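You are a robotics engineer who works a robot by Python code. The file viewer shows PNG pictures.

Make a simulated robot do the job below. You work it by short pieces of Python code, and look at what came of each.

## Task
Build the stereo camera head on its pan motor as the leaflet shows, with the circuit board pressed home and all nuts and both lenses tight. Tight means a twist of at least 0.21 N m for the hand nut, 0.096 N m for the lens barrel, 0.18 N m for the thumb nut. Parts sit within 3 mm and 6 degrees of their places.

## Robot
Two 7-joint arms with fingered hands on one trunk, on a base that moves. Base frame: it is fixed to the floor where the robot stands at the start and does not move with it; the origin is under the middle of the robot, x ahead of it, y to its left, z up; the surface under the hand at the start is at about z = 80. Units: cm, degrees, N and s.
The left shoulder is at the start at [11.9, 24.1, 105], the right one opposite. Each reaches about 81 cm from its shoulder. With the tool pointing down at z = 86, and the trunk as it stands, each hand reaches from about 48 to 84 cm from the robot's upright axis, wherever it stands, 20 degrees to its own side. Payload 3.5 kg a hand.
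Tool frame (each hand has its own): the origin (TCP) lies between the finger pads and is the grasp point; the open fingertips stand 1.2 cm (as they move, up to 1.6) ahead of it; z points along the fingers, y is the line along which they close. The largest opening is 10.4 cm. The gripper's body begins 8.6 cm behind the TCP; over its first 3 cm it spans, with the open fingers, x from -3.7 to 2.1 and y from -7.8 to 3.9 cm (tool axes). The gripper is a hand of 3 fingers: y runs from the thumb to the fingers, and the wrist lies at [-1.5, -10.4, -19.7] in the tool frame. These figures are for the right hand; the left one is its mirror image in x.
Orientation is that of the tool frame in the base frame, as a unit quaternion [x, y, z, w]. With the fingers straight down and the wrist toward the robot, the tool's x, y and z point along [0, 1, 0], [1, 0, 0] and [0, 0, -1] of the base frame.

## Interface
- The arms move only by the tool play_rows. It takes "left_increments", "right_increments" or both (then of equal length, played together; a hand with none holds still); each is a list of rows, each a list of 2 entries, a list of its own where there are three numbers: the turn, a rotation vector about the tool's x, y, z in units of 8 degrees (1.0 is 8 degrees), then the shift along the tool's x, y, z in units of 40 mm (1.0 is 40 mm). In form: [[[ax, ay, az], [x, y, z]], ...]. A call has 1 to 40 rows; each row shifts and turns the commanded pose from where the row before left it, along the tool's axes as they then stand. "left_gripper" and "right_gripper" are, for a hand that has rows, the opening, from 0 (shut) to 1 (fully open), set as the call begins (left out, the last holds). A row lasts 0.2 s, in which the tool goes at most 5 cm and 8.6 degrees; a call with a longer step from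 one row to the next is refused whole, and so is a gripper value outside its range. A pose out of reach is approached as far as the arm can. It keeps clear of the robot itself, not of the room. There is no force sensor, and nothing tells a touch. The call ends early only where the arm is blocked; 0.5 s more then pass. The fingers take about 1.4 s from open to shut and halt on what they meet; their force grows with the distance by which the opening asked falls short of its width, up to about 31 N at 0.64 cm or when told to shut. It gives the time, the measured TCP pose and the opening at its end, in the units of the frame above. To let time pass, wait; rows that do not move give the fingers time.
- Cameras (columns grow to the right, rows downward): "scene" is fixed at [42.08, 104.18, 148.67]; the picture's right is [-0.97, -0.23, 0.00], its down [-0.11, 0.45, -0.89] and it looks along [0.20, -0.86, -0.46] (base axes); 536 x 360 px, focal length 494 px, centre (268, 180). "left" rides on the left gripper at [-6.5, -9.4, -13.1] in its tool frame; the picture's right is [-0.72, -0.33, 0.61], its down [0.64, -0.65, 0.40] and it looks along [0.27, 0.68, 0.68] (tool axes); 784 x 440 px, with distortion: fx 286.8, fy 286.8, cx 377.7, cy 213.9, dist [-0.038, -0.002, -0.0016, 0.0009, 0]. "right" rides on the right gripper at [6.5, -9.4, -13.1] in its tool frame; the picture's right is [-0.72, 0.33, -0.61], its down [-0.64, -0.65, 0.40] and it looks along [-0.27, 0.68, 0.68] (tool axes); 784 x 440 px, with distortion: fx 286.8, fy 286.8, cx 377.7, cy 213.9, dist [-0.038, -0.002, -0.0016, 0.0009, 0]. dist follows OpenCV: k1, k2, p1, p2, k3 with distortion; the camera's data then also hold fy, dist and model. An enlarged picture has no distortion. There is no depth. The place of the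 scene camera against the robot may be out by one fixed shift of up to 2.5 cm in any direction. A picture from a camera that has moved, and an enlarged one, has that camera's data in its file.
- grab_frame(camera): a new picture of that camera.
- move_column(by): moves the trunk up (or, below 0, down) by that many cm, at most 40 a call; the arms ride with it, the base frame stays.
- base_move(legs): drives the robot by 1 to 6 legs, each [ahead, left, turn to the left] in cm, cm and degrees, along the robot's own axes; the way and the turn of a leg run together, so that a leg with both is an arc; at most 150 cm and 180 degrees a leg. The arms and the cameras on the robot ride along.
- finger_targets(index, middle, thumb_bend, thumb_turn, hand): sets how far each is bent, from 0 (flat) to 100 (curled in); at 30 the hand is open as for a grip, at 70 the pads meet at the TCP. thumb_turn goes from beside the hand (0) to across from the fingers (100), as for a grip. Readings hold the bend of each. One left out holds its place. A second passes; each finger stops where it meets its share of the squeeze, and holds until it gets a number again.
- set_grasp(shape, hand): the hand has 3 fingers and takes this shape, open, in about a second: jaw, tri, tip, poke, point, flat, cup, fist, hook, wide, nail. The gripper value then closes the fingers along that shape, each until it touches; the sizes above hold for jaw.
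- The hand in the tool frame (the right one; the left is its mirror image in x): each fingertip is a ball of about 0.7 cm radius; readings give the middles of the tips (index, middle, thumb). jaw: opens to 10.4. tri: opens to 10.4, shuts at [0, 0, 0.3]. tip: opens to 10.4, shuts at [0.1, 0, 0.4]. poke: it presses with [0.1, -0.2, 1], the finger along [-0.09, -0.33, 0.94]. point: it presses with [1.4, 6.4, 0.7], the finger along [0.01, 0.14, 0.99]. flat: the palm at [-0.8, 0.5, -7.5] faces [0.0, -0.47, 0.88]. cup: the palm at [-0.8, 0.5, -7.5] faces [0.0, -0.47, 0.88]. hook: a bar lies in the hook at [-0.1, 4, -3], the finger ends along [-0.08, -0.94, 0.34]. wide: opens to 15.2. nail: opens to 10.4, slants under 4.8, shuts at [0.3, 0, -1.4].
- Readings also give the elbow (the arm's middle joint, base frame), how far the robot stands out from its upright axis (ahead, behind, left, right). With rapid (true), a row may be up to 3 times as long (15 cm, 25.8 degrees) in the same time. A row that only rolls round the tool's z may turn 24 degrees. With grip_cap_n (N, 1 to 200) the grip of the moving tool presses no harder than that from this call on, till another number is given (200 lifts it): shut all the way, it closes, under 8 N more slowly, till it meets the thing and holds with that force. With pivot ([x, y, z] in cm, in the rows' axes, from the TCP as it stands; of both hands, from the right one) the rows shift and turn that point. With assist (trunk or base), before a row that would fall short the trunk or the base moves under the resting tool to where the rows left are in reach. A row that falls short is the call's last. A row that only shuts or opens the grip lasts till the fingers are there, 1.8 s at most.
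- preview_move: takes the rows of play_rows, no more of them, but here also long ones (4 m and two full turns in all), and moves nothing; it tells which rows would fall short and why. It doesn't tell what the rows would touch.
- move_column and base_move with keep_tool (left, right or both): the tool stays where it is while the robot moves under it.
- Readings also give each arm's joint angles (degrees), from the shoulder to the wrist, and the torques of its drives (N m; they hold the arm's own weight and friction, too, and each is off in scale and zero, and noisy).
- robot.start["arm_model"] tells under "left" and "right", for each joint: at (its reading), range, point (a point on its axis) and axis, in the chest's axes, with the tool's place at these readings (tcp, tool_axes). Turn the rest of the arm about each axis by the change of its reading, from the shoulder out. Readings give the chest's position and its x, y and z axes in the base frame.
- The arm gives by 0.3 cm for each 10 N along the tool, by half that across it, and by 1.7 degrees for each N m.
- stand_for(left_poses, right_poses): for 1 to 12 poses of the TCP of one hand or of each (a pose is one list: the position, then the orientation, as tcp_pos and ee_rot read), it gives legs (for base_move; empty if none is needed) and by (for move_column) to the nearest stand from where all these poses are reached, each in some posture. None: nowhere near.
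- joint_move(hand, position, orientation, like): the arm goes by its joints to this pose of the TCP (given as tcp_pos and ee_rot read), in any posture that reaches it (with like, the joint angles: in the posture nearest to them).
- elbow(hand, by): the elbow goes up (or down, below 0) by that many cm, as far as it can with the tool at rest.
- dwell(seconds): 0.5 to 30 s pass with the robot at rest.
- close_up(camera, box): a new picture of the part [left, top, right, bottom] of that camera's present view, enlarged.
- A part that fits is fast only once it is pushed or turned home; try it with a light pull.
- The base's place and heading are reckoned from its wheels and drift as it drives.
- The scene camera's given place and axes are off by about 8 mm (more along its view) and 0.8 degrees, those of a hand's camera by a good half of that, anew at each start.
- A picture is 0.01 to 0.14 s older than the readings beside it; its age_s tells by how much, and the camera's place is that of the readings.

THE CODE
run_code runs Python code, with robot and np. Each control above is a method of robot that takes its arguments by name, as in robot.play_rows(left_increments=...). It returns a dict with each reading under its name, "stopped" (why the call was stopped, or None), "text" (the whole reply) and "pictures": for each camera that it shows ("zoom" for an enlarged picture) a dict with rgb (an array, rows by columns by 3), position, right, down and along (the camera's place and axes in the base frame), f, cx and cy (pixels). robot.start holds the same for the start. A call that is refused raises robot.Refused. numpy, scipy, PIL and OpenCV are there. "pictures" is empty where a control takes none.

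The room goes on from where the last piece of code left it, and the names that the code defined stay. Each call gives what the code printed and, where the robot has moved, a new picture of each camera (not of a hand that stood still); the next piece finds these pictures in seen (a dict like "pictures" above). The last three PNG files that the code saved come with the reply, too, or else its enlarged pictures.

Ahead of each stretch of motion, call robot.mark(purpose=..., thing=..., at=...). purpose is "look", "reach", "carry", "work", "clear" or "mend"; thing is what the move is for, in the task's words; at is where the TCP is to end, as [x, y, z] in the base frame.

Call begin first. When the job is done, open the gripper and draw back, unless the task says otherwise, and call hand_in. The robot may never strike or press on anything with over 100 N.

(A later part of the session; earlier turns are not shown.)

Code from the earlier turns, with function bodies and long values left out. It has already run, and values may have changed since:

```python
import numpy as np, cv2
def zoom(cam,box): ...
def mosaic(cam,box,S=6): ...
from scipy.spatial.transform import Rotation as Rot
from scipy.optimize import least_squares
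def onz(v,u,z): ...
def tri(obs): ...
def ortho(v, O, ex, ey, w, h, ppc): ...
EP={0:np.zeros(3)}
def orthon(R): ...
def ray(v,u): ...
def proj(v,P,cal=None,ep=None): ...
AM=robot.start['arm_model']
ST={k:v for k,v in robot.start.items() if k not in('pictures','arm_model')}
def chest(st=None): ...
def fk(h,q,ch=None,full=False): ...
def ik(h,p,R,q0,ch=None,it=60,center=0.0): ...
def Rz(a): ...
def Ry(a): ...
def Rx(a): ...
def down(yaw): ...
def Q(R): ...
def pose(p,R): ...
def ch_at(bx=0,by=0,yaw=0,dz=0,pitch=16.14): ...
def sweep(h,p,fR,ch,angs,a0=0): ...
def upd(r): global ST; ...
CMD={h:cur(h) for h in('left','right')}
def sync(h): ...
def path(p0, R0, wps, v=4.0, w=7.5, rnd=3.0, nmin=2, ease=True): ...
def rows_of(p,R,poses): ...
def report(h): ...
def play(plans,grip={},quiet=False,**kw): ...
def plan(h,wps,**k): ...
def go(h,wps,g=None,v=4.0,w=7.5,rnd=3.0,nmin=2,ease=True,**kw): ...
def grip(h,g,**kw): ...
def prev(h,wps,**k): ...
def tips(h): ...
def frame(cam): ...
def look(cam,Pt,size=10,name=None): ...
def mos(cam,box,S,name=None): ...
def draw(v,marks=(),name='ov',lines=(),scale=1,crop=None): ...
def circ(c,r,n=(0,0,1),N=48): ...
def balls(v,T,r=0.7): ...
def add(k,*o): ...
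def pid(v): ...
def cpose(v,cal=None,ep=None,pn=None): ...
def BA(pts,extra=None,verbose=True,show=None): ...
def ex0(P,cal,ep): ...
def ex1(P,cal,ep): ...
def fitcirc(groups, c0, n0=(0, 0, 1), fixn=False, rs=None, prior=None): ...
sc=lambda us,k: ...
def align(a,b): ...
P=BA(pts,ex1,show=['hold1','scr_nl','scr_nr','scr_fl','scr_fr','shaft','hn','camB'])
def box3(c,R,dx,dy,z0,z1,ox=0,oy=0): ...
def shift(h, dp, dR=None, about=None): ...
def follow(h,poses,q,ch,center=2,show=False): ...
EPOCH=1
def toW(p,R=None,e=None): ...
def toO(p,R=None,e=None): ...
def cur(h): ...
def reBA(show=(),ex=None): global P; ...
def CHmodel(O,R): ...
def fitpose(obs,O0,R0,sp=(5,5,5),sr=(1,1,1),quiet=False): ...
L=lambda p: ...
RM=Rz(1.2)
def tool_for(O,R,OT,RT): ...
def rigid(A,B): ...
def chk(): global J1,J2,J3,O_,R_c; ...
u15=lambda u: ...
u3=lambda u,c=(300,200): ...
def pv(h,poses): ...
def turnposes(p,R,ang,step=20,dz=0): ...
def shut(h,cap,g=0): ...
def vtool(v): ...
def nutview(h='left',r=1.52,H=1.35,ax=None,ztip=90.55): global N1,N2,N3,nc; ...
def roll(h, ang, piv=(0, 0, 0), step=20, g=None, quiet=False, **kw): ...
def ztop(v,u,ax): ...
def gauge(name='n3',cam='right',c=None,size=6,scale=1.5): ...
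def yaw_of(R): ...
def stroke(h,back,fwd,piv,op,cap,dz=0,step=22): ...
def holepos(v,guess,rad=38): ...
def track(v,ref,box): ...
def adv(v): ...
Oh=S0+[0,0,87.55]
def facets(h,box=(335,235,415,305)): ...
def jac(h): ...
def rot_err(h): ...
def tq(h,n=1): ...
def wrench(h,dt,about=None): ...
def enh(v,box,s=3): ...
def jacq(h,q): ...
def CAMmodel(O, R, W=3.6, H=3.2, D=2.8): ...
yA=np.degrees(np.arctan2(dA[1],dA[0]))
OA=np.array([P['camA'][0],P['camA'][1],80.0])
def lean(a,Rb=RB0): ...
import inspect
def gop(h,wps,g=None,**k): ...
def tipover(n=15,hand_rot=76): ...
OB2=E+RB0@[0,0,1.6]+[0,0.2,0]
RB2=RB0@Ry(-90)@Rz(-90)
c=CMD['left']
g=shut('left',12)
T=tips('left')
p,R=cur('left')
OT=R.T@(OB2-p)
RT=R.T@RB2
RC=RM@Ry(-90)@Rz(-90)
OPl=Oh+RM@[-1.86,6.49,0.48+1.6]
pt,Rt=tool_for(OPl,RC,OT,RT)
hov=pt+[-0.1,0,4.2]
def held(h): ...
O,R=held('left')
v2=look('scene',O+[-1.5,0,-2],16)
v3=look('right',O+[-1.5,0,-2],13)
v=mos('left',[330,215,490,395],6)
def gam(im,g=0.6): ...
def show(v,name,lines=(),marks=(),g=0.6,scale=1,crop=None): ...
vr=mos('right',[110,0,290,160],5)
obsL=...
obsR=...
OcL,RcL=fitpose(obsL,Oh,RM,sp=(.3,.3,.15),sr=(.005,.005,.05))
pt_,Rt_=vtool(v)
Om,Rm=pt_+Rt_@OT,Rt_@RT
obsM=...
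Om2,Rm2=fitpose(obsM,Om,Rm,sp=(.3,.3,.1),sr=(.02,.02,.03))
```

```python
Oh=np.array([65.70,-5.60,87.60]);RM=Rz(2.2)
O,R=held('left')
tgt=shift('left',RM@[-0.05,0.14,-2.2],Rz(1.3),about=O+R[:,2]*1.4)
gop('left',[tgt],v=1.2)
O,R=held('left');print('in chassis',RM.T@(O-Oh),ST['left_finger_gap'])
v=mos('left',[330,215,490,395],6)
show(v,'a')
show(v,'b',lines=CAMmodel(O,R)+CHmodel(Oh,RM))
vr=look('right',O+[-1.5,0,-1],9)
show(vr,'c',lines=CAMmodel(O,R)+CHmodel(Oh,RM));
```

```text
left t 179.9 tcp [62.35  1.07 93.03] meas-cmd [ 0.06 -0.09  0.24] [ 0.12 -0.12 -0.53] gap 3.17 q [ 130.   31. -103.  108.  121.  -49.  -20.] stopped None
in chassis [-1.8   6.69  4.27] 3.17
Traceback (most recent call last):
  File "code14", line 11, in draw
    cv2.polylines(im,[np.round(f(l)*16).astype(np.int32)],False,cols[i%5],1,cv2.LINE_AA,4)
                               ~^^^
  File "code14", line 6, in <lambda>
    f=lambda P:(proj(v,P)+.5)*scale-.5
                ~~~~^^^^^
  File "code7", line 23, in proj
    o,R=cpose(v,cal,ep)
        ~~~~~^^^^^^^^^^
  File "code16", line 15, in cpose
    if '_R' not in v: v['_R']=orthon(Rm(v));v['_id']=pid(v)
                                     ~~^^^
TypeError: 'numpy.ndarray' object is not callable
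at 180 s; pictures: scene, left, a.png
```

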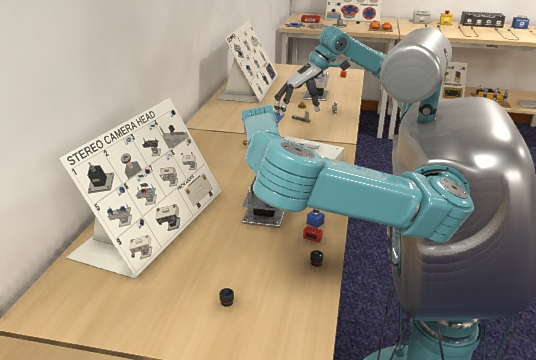

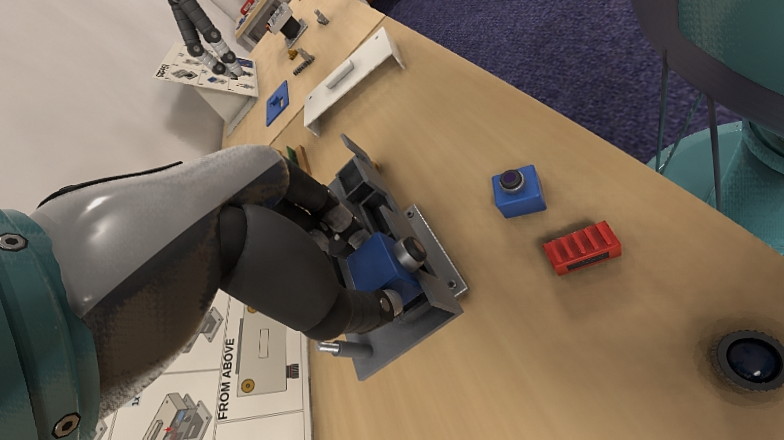

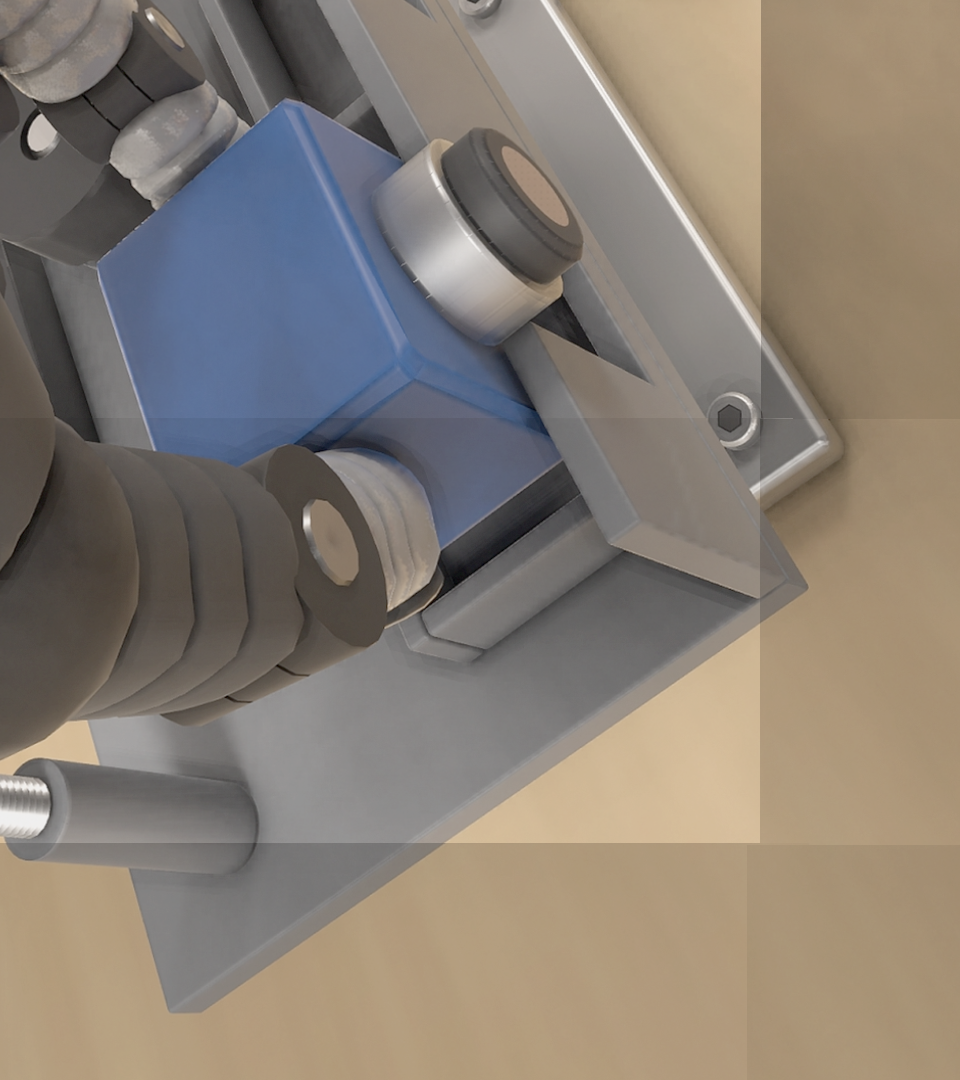

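```python
def Rm(v): return np.array([v['right'],v['down'],v['along']],float)
import types
fs=[f for f in globals().values() if isinstance(f,types.FunctionType)]
used=set()
def names(co):
    s=set(co.co_names)
    for k in co.co_consts:
        if isinstance(k,types.CodeType): s|=names(k)
    return s
for f in fs: used|=names(f.__code__)
GL=sorted(n for n in used if n in globals() and not callable(globals()[n]) and not isinstance(globals()[n],types.ModuleType))
print('globals used by helpers:',GL)
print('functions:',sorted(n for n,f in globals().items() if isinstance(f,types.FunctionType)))
obsL=[(v,(168,1011),(3.89,9.9,.48)),(v,(638,523),(-5.12,9.92,3.85)),(v,(611,546),(-4.8,9.92,3.85)),(v,(530,322),(-5.12,7.62,3.85)),(v,(504,344),(-4.8,7.62,3.85)),(v,(420,613),(-1.72,8.45,1.75)),(v,(808,586),(-5.14,9.92,0))]
OcL,RcL=fitpose(obsL,Oh,RM,sp=(.3,.3,.1),sr=(.005,.005,.02))
pt_,Rt_=vtool(v);Om,Rm0=pt_+Rt_@OT,Rt_@RT
obsM=[(v,(286,95),(1.8,1.6,2.8)),(v,(95,266),(1.8,1.6,0)),(v,(408,366),(-1.8,1.6,2.8)),(v,(535,186),(0,0,4.2))]
Om2,Rm2=fitpose(obsM,Om,Rm0,sp=(.3,.3,.1),sr=(.02,.08,.03))
print('module in chassis frame',RcL.T@(Om2-OcL),'tip',RcL.T@(Om2+Rm2[:,2]*3.2-OcL),'rot',np.degrees(Rot.from_matrix(RcL.T@Rm2@(Ry(-90)@Rz(-90)).T).as_rotvec()),'prior',RcL.T@(Om-OcL))
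show(v,'b',lines=CAMmodel(Om2,Rm2)+CHmodel(OcL,RcL));
vr=look('right',O+[-1.5,0,-1],9)
show(vr,'c',lines=CAMmodel(O,R)+CHmodel(Oh,RM),scale=1.5);show(vr,'a',scale=1.5);
```

```text
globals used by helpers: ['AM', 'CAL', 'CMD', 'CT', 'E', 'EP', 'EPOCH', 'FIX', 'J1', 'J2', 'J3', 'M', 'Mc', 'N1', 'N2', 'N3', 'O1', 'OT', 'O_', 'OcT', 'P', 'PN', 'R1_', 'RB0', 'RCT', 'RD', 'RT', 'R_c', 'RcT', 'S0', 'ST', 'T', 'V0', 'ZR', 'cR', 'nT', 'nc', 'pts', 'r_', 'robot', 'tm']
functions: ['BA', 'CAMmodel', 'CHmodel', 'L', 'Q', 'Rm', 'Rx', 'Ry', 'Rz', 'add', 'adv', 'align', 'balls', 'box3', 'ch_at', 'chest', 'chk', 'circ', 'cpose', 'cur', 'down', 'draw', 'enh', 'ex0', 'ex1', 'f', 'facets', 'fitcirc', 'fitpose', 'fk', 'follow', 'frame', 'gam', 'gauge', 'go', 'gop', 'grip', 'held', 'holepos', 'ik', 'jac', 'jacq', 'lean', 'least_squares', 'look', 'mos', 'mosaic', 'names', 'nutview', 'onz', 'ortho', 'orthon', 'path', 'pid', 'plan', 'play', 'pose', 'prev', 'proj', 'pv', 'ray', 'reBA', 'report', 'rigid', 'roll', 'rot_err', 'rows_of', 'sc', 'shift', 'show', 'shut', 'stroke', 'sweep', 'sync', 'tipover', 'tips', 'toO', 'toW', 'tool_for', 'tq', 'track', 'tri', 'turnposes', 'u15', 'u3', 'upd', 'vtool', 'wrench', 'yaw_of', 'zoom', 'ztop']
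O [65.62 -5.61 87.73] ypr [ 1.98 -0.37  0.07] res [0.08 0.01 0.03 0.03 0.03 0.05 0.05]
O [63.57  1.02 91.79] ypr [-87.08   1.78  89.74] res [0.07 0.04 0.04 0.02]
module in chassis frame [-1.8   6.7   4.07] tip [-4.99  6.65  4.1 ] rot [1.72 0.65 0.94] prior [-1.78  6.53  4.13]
at 180 s; pictures: b.png, c.png, a.png
```

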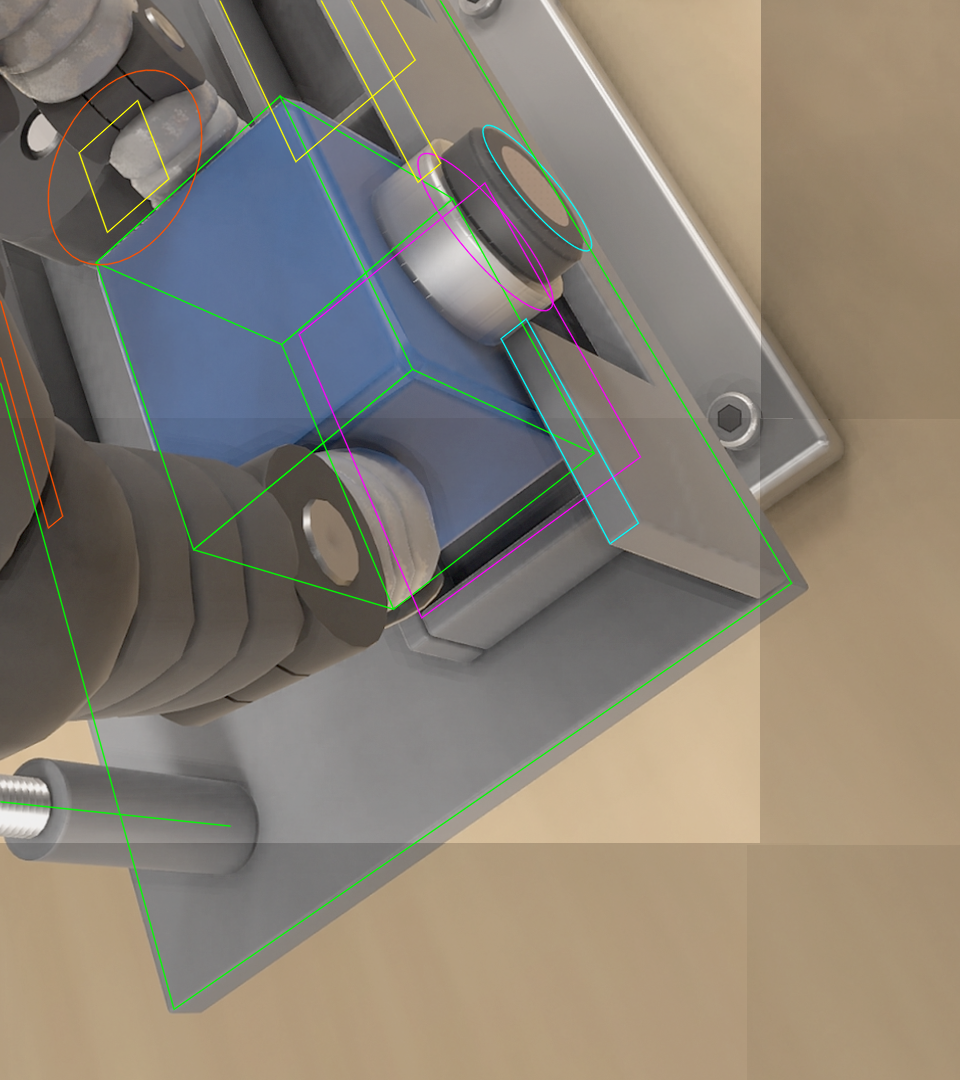

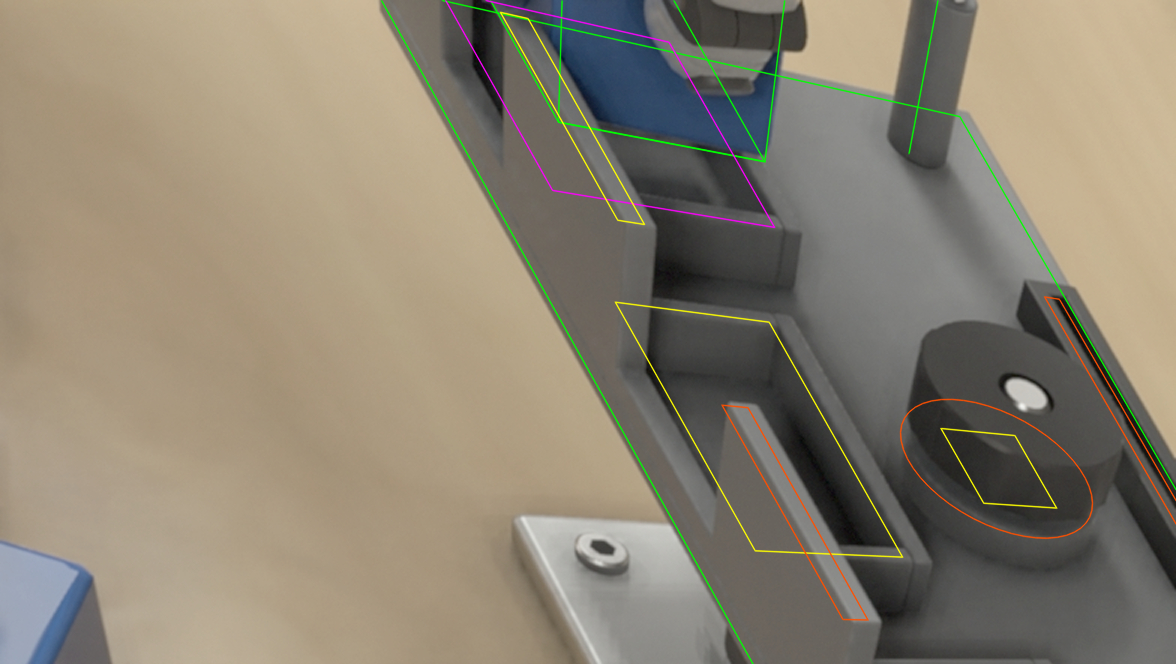

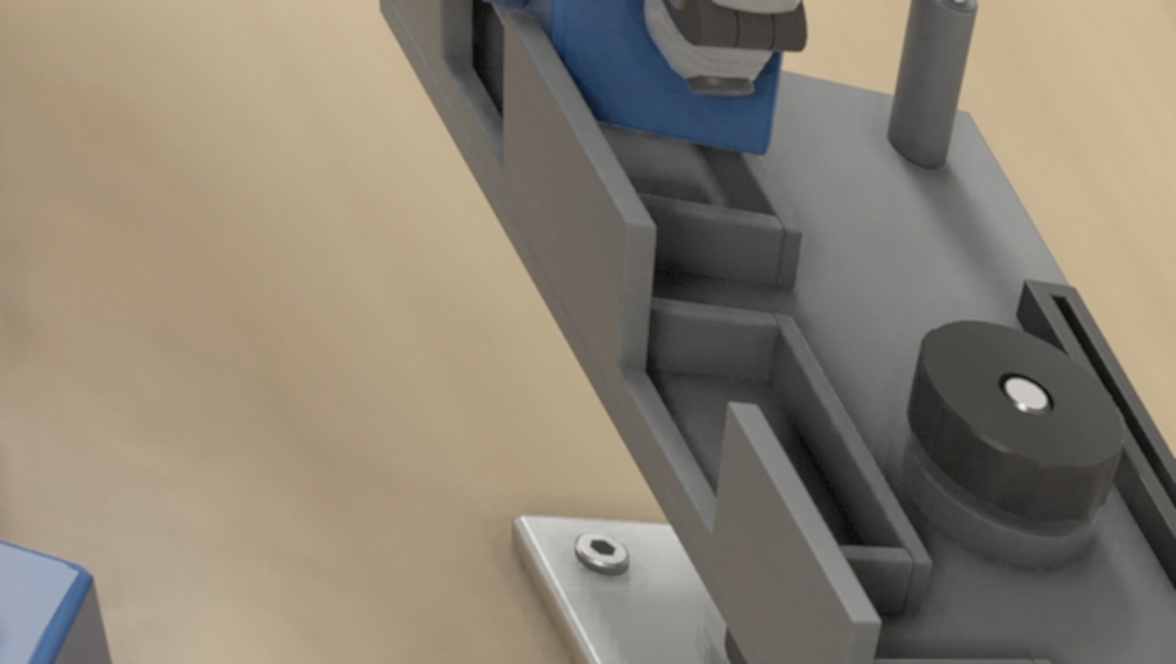

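```python
cp,cR=CMD['left']
p1=cp+RM@[-0.1,-0.13,-0.25]
gop('left',[(p1,None),(p1+[0,0,-1.75],None)],v=0.5,rnd=0.1)
O,R=held('left');print('in chassis',RM.T@(O-Oh),ST['left_finger_gap'],ST['left_fingertips'])
v=mos('left',[330,215,490,395],5)
show(v,'b',lines=CAMmodel(O,R)+CHmodel(Oh,RM))
OPl=Oh+RM@[-1.86,6.5,0.48+1.6];RC=RM@Ry(-90)@Rz(-90)
vr=look('right',O+[-1.5,0,-1],9)
show(vr,'c',lines=CAMmodel(OPl,RC)+CHmodel(Oh,RM),scale=1.5);
```

```text
left t 181.4 tcp [62.27  1.   90.83] meas-cmd [ 0.08 -0.03  0.04] [ 0.11 -0.   -0.53] gap 3.16 q [ 130.   31. -106.  109.  120.  -46.  -20.] stopped None
in chassis [-1.89  6.62  2.07] 3.16 [[0.01, 2.26, 0.37], [0.86, -0.37, -5.78], [0.05, -2.2, 0.29]]
at 181 s; pictures: scene, left, b.png, c.png
```

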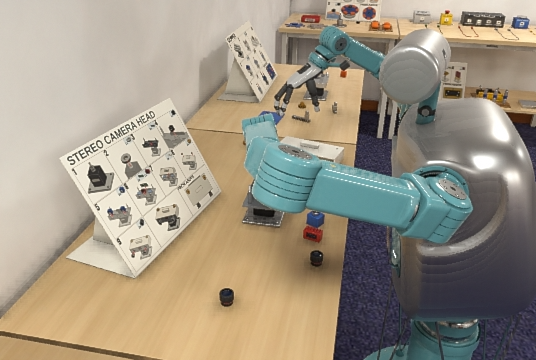

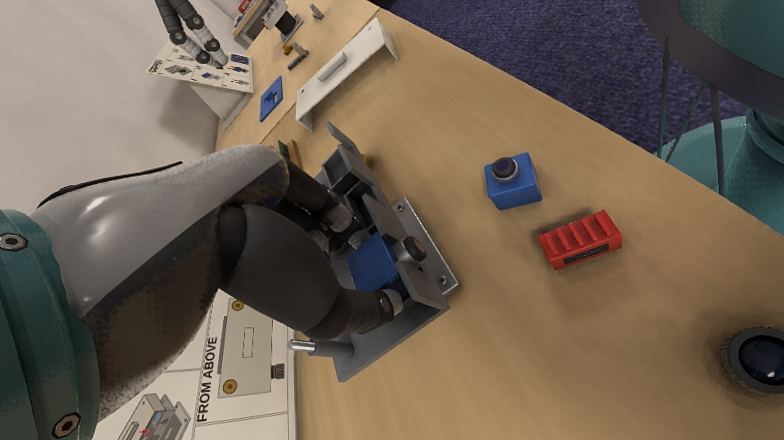

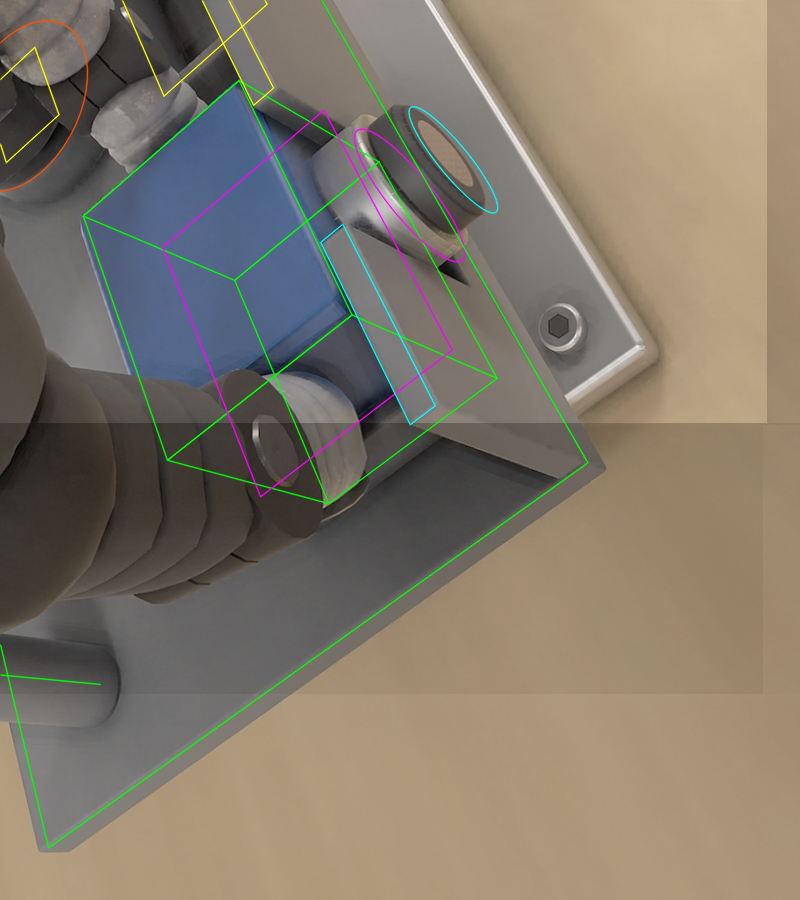

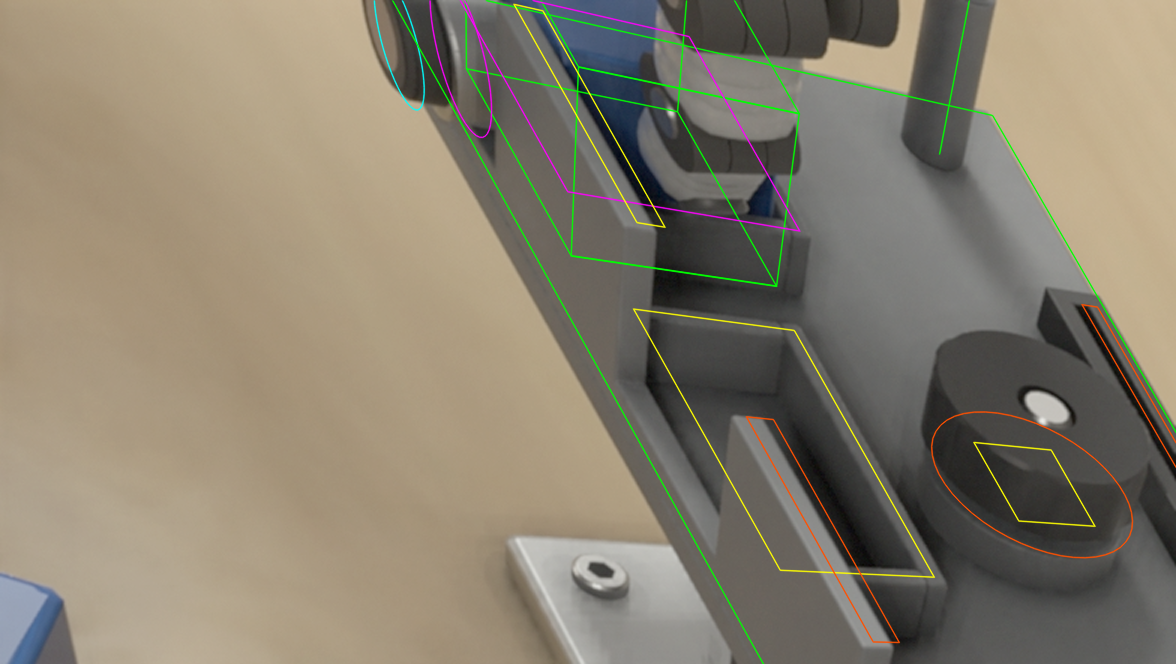

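```python
cp,cR=CMD['left'];t0=tq('left') if False else np.array(ST['left_joint torques'])
robot.mark(purpose='work',thing='camera module',at=(cp+[0,0,-0.4]).tolist())
gop('left',[(cp+[0,-0.03,-0.4],None)],v=0.3)
O,R=held('left');print('in chassis',RM.T@(O-Oh),ST['left_finger_gap'],ST['left_fingertips'])
wrench('left',np.array(ST['left_joint torques'])-t0)
v=mos('left',[330,215,490,395],5)
show(v,'b',lines=CAMmodel(O,R)+CHmodel(Oh,RM))
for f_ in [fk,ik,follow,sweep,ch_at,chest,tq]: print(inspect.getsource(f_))
```

```text
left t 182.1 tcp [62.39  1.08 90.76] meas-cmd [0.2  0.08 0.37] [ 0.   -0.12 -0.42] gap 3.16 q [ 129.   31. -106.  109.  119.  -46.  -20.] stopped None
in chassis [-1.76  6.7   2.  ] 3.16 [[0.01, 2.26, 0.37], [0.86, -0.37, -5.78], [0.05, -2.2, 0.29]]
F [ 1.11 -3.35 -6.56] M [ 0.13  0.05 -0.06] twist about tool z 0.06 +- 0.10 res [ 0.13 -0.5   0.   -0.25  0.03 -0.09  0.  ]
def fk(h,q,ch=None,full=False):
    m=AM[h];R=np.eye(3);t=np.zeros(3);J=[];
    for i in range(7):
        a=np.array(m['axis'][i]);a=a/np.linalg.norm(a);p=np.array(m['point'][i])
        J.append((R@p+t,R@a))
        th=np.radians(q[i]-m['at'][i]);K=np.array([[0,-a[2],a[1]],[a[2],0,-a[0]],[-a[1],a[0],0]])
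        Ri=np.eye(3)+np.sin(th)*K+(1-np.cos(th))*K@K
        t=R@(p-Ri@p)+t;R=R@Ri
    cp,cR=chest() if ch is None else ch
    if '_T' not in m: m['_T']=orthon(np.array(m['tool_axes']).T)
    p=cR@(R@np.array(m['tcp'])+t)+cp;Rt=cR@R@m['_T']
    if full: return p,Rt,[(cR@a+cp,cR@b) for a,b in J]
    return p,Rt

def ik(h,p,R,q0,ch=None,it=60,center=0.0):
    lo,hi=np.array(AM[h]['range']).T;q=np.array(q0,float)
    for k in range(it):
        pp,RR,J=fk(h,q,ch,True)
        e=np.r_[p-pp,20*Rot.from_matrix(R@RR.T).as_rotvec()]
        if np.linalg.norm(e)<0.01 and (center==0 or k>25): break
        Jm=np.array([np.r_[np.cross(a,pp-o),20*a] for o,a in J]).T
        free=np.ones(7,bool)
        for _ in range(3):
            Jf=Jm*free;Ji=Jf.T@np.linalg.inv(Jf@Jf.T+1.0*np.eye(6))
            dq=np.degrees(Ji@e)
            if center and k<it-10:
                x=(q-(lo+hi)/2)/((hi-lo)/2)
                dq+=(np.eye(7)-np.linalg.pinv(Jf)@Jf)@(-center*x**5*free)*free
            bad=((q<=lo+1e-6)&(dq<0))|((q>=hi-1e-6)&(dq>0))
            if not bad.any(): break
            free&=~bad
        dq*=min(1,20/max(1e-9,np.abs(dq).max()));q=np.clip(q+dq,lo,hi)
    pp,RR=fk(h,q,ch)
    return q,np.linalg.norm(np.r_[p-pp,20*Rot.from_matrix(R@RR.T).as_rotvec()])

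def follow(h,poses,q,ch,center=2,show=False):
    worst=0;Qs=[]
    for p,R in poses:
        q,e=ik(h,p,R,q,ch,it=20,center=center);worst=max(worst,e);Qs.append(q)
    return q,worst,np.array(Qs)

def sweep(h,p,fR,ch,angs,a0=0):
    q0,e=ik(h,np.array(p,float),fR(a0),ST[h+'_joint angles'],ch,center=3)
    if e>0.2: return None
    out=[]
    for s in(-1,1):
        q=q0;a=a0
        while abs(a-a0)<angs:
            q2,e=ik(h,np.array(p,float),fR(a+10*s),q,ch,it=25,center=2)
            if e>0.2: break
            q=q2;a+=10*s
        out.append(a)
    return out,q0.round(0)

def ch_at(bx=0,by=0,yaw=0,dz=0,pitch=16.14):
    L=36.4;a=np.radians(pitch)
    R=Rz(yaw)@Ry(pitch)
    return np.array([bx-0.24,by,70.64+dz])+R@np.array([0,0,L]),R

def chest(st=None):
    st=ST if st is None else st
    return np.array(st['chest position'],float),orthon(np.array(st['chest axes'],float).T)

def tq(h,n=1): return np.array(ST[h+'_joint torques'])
at 182 s; pictures: scene, b.png
```

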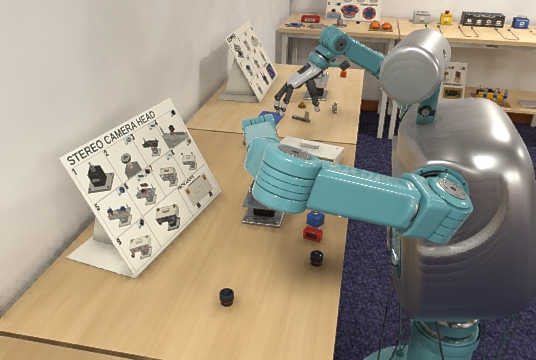

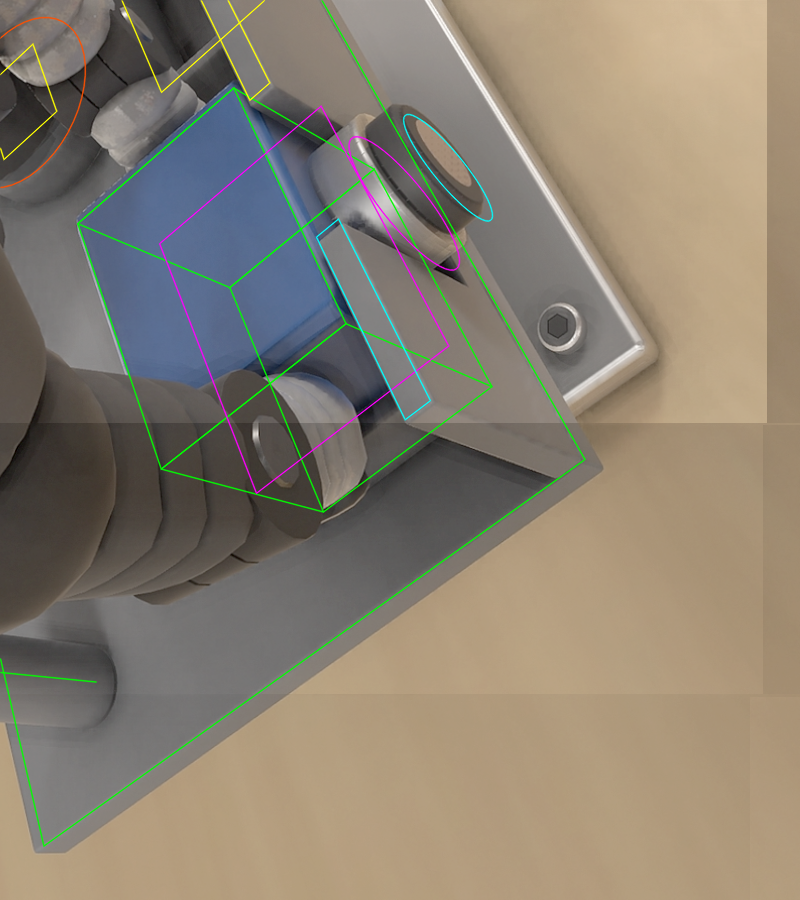

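```python
print(AM['right']['range'],AM['left']['range'])
azA=yA-90  # approach azimuth
RA0=Rz(azA)
def hs(pitch): return RA0@Ry(-(90-pitch))@down(-90)   # right hand, fingers point along azimuth azA, pitch below level
print(hs(27))
PA=OA+RA0@[-0.9,0,1.0]
pit=27
Rg=hs(pit);pgA=PA-Rg@[0,0,0.35]
RAst=RA0@Rz(180)@Rz(90)   # placeholder
Rfin=RM@Ry(-pit)@down(90)
pfin=Oh+RM@[-2.86,-6.5,2.98]-Rfin@[0,0,.35]
print(Rfin)
Ppj=np.array([51.7,2.9,82.5])
for bx,by in [(15.2,0),(8,0),(4,0),(0,0),(-5,0),(-10,0),(0,8),(5,10),(0,-8)]:
    ch=ch_at(bx,by)
    st=(np.array([62+bx-15.2,-33+by,100.]),down(28))
    seq=path(*st,[(pgA-Rg[:,2]*7+[0,0,2],Rg),(pgA,Rg)])
    q1,e1,Q1=follow('right',seq,ST['right_joint angles'],ch)
    seq=path(pgA,Rg,[(pgA+[0,0,5],Rg),(pfin+[0,0,5],Rfin),(pfin,Rfin)])
    q2,e2,Q2=follow('right',seq,q1,ch)
    seq=path(pfin,Rfin,[(pfin+[0,0,5],Rfin),(Ppj+[0,0,10],down(-14)),(Ppj,down(-14))])
    q3,e3,Q3=follow('right',seq,q2,ch)
    seq=path(Ppj,down(-14),[(Ppj+[0,0,5],down(-14)),([62,-5.7,95],down(92)),([62,-5.7,90.5],down(92))])
    q4,e4,Q4=follow('right',seq,q3,ch)
    J=fk('right',q1,ch,True)[2]
    print(bx,by,np.round([e1,e2,e3,e4],2),q1.round(),q2.round(),q3.round(),q4.round(),'elbow',J[3][0].round(),'wrist',J[5][0].round())
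```

```text
[[-66.0, 170.0], [-23.0, 147.0], [-147.0, 147.0], [2.0, 144.0], [-164.0, 164.0], [-115.0, 115.0], [-172.0, 172.0]] [[-66.0, 170.0], [-23.0, 147.0], [-147.0, 147.0], [2.0, 144.0], [-164.0, 164.0], [-115.0, 115.0], [-172.0, 172.0]]
[[ 0.21  0.89  0.41]
 [ 0.4  -0.46  0.79]
 [ 0.89  0.   -0.45]]
[[-0.89 -0.04  0.45]
 [-0.03  1.    0.02]
 [-0.45  0.   -0.89]]
15.2 0 [11.35  7.32  0.    0.  ] [  5.  39. -61. 144. -53. -56. 135.] [111.  59. -86. 132.  87. -51. -25.] [ 127.   -8. -106.  126.   75.  -94.  148.] [106.  39. -80. 110. 107. -65. -23.] elbow [ 23. -41.  80.] wrist [ 34. -15.  84.]
8 0 [6.39 3.59 0.   0.  ] [ 28.  42. -61. 144. -25. -65. 131.] [100.  51. -75. 115.  90. -57. -38.] [ 119.    0. -105.  117.   67.  -95.  132.] [104.  32. -77.  90. 109. -71. -36.] elbow [ 26. -42.  82.] wrist [ 34. -16.  88.]
4 0 [4.14 0.62 0.   0.  ] [ 42.  44. -67. 140. -18. -66. 137.] [103.  47. -78. 104.  94. -55. -45.] [ 115.    3. -103.  110.   63.  -95.  123.] [103.  26. -75.  77. 109. -75. -43.] elbow [ 27. -43.  84.] wrist [ 34. -16.  89.]
0 0 [1.56 0.   0.   0.  ] [ 51.  44. -70. 133. -12. -63. 140.] [103.  42. -78.  93.  98. -56. -53.] [ 112.    4. -100.  103.   59.  -94.  114.] [103.  19. -72.  61. 108. -80. -51.] elbow [ 26. -43.  86.] wrist [ 34. -16.  89.]
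-5 0 [0. 0. 0. 0.] [ 52.  41. -64. 124.  -6. -56. 135.] [102.  34. -75.  77. 100. -60. -63.] [107.   4. -96.  92.  55. -92. 103.] [107.   3. -68.  25. 105. -87. -70.] elbow [ 22. -42.  86.] wrist [ 34. -16.  89.]
-10 0 [0.   0.   0.   4.24] [ 55.  37. -60. 113.  -0. -50. 129.] [102.  24. -70.  55. 101. -64. -75.] [104.   2. -92.  79.  51. -88.  92.] [110.  -6. -65.   2. 102. -88. -82.] elbow [ 19. -40.  86.] wrist [ 34. -16.  89.]
0 8 [0.37 0.   0.   0.  ] [ 62.  64. -82. 136. -15. -51. 156.] [102.  52. -77.  91. 106. -59. -66.] [ 110.   20. -100.  116.   55.  -94.  111.] [103.  29. -72.  64. 111. -83. -57.] elbow [ 23. -42.  94.] wrist [ 34. -16.  89.]
5 10 [2.65 2.01 0.   0.  ] [ 61.  72. -88. 144. -25. -52. 162.] [100.  62. -75. 104. 105. -58. -62.] [ 113.   23. -103.  128.   57.  -97.  121.] [103.  41. -75.  83. 114. -79. -51.] elbow [ 25. -42.  97.] wrist [ 34. -16.  89.]
0 -8 [1.47 0.   0.   0.  ] [ 50.  26. -70. 126. -16. -71. 134.] [105.  31. -80.  90.  91. -54. -43.] [110. -11. -99.  85.  60. -93. 111.] [104.   6. -71.  52. 104. -78. -49.] elbow [ 28. -43.  82.] wrist [ 34. -16.  89.]
at 182 s; pictures: none, as the robot has not moved
```

```python
cp,cR=CMD['left']
park=np.array([76.0,18,99])
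robot.mark(purpose='clear',thing='camera module',at=park.tolist())
play({'left':[(cp+[0,0,0.3],cR)]},quiet=True)
grip('left',4.4,quiet=True)
gop('left',[(cp+[0,0,7],None),(park,down(-89))],v=4)
robot.mark(purpose='reach',thing='camera module',at=pgA.tolist())
r=upd(robot.base_move(legs=[[-20,0,0]]));print(r['stopped'],ST['robot x, y, heading'],ST['time'])
EPOCH+=1;EP[EPOCH]=EP[EPOCH-1].copy();sync('left');sync('right');print(EP,cur('left')[0],cur('right')[0])
v=look('left',Oh+[-3,0,0],24)
marks=[P[k] for k in ['scr_nl','scr_nr','scr_fl','scr_fr']]
show(v,'a',lines=CAMmodel(OPl,RC)+CHmodel(Oh,RM),marks=marks,scale=1.5,g=.8)
v2=look('right',OA+[0,3,1],16)
show(v2,'b',lines=CAMmodel(OA,Rz(yA)),scale=1.5,g=.8);
```

```text
left t 186.3 tcp [76.22 17.83 99.3 ] meas-cmd [ 0.22 -0.17  0.3 ] [ 0.11  0.23 -0.48] gap 4.31 q [125.  35. -95.  64. 133. -83. -59.] stopped None
None [-4.15, 0.6, -0.1] 188.2
{0: array([0., 0., 0.]), 1: array([ 0.05, -0.13, -0.  ]), 2: array([ 0.05, -0.13, -0.  ])} [56.25 17.84 99.18] [ 42.3  -32.68 100.02]
at 188 s; pictures: scene, right, left, a.png, b.png
```

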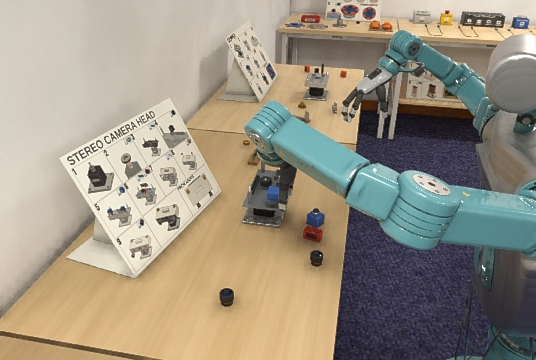

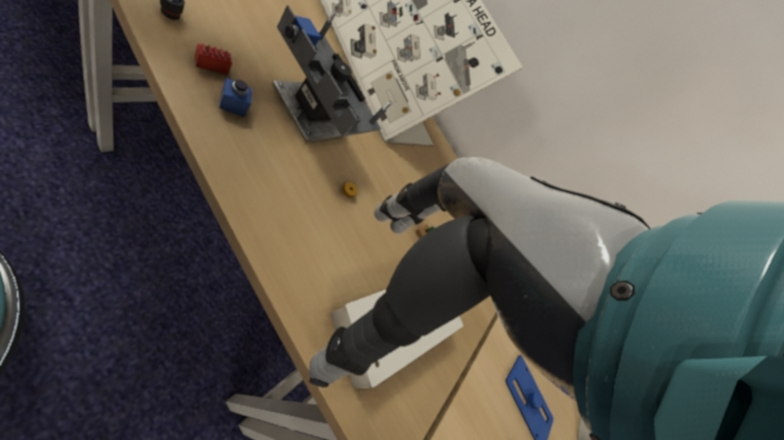

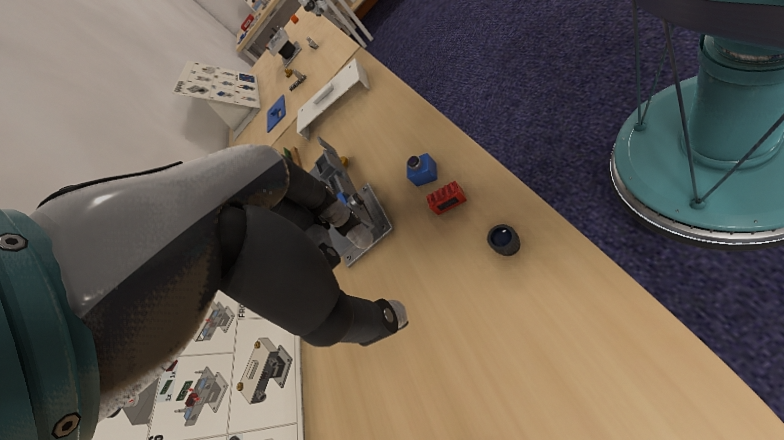

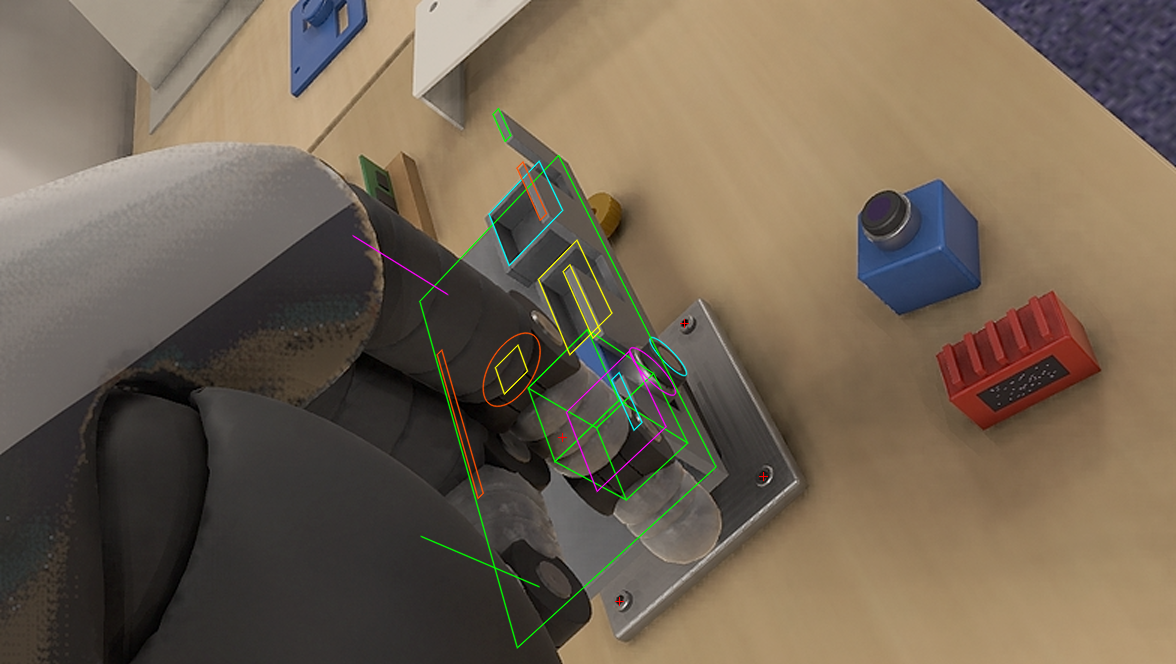

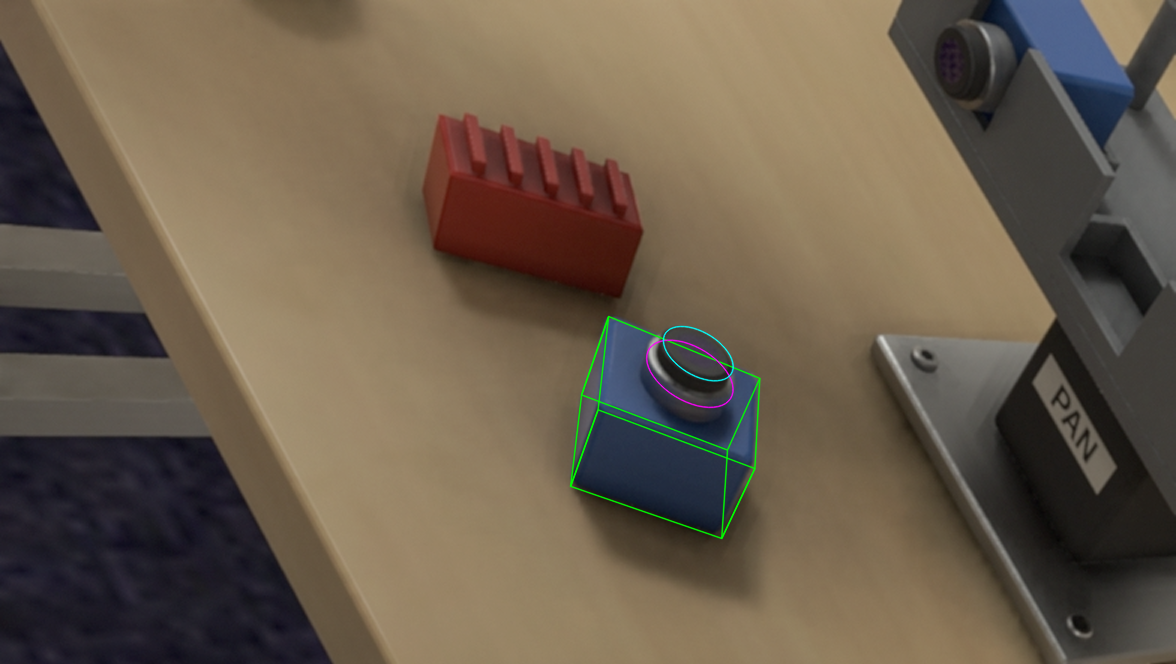

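```python
u15=lambda x,y:((x+.5)/1.5-.5,(y+.5)/1.5-.5)
# projector frame: X long axis, Y toward the window, Z up
oP=[(v2,u15(449,175),(-1,-1,1)),(v2,u15(643,230),(1,-1,1)),(v2,u15(440,115),(-1,1,1)),(v2,u15(628,172),(1,1,1)),(v2,u15(434,249),(-1,-1,0)),(v2,u15(620,297),(1,-1,0)),
    (v,u15(944,397),(1,1,1)),(v,u15(1079,324),(-1,1,1)),(v,u15(981,429),(1,1,0)),(v,u15(1102,369),(-1,1,0)),(v,u15(935,357),(1,-1,1)),(v,u15(1054,291),(-1,-1,1))]
def resP(x):
    r_=[]
    for vv,u,m in oP:
        o,d=ray(vv,u);e=np.array([x[0],x[1],80])+Rz(x[2])@(np.array(m)*[x[3]/2,x[4]/2,x[5]])-o+(x[6:9] if vv is v else -x[6:9])
        r_+=list((e-d*(d@e))/0.04)
    return np.r_[r_,x[6:9]/0.08]
s_=least_squares(resP,[51.7,2.9,-14,4.4,2,2.4,0,0,0]);print(s_.x,np.linalg.norm(s_.fun[:-3].reshape(-1,3),axis=1)*.04)
OJ=np.array([s_.x[0],s_.x[1],80]);yJ=s_.x[2];DJ=s_.x[3:6]
pit=27;Rg=hs(pit);PA=OA+RA0@[-0.9,0,1.05];pgA=PA-Rg@[0,-0.05,0.35]
ps=plan('right',[(pgA-Rg[:,2]*8+[0,0,2.5],Rg),(pgA-Rg[:,2]*2.5+[0,0,0.3],Rg)],v=4,w=7.5)
pv('right',ps);print(len(ps))
pv('right',ps+path(*ps[-1],[(pgA,Rg)]))
Rfin=RM@Ry(-pit)@down(90);pfin=Oh+RM@[-2.9,-6.5,2.98]-Rfin@[0,0,.35]
pv('right',[(pgA-Rg[:,2]*8+[0,0,2.5],Rg),(pgA,Rg),(pgA+[0,0,5],Rg),(pfin+[0,0,5],Rfin),(pfin,Rfin)])
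```

```text
[ 51.71   3.05 -13.4    4.48   1.8    2.49  -0.06  -0.02   0.14] [0.07 0.08 0.09 0.11 0.07 0.02 0.13 0.29 0.07 0.11 0.03 0.07]
every row is in reach
15
every row is in reach
every row is in reach
at 188 s; pictures: scene
```

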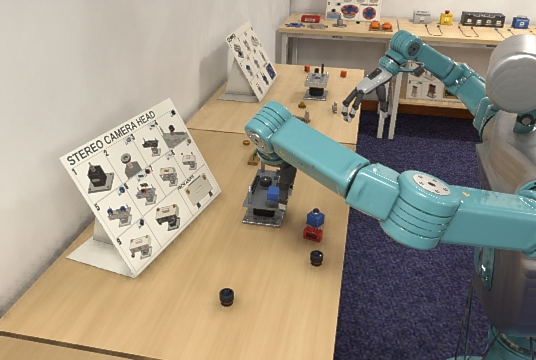

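```python
robot.mark(purpose='reach',thing='camera module',at=pgA.tolist())
r=upd(robot.set_grasp(shape='tip',hand='right'))
gop('right',[(pgA-Rg[:,2]*8+[0,0,2.5],Rg),(pgA-Rg[:,2]*2.5+[0,0,0.3],Rg)],g=5.8,v=4,w=7.5)
print(ST['right_fingertips'],tips('right'),ST['right_elbow'])
v=look('right',OA+[0,0,1.5],11)
show(v,'a',lines=CAMmodel(OA,Rz(yA))+balls(v,tips('right')),g=.8)
v2=look('left',OA+[0,-2,1.5],14)
show(v2,'b',lines=CAMmodel(OA,Rz(yA))+balls(v2,tips('right')),g=.8);
```

```text
right t 193.1 tcp [50.49 -7.29 82.69] meas-cmd [ 0.02 -0.21  0.05] [ 0.08  0.2  -0.04] gap 5.7 q [ 67.  50. -79. 131.  -5. -59. 148.] stopped None
[[0.01, 3.59, 0.42], [-0.79, -0.45, -4.79], [0.06, -3.76, 0.25]] [[ 53.85  -8.62  82.49]
 [ 47.95 -11.19  84.16]
 [ 47.28  -5.33  82.64]] [24.63, -45.34, 91.39]
at 193 s; pictures: scene, right, a.png, b.png
```

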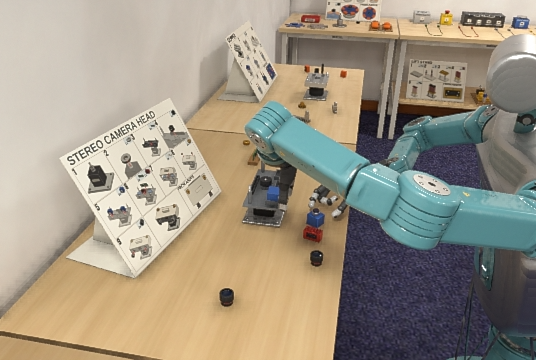

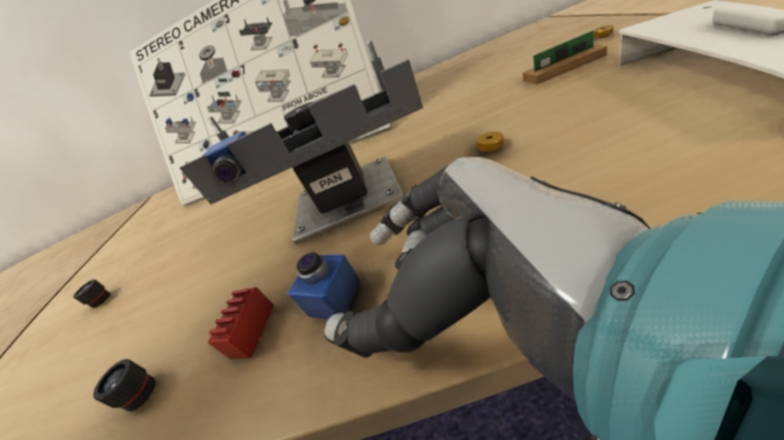

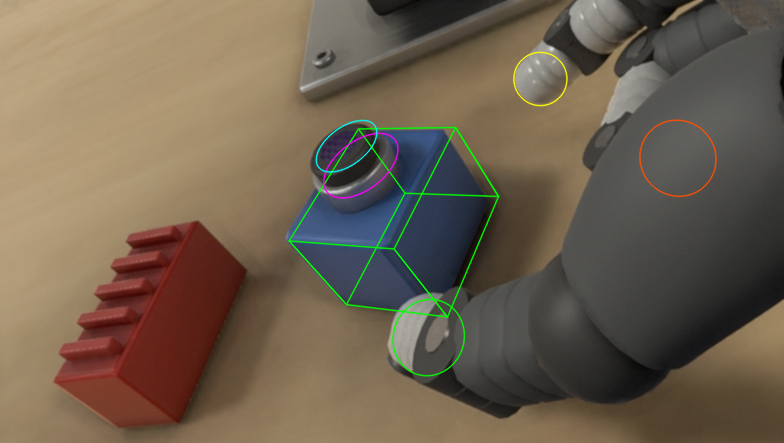

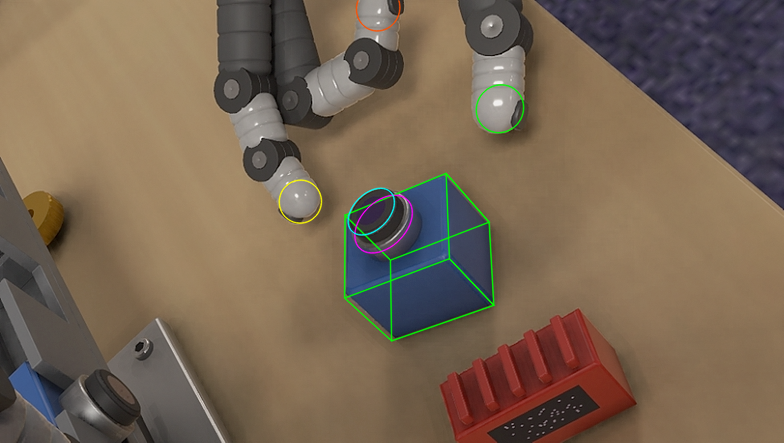

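```python
gop('right',[(pgA+[0,0.22,-0.03],Rg)],v=1.2)
T_=tips('right');print(ST['right_fingertips'],(T_-OA)@RA0)
v=look('right',OA+[0,0,1.5],9)
show(v,'a',lines=CAMmodel(OA,Rz(yA))+balls(v,tips('right')),g=.8)
v2=look('left',OA+[0,-1,1.5],9)
show(v2,'b',lines=CAMmodel(OA,Rz(yA))+balls(v2,tips('right')),g=.8)
v3=look('scene',OA+[0,-1,1.5],9)
show(v3,'c',lines=CAMmodel(OA,Rz(yA))+balls(v3,tips('right')),g=.8);
```

```text
right t 194.4 tcp [51.59 -4.96 81.3 ] meas-cmd [ 0.08 -0.07  0.12] [ 0.08  0.2  -0.04] gap 5.7 q [ 66.  44. -79. 127.  -7. -60. 148.] stopped None
[[0.01, 3.59, 0.42], [-0.79, -0.45, -4.79], [0.06, -3.76, 0.25]] [[-0.67 -3.64  1.1 ]
 [-5.67  0.4   2.77]
 [-0.79  3.71  1.25]]
at 194 s; pictures: scene, right, a.png, b.png, c.png
```

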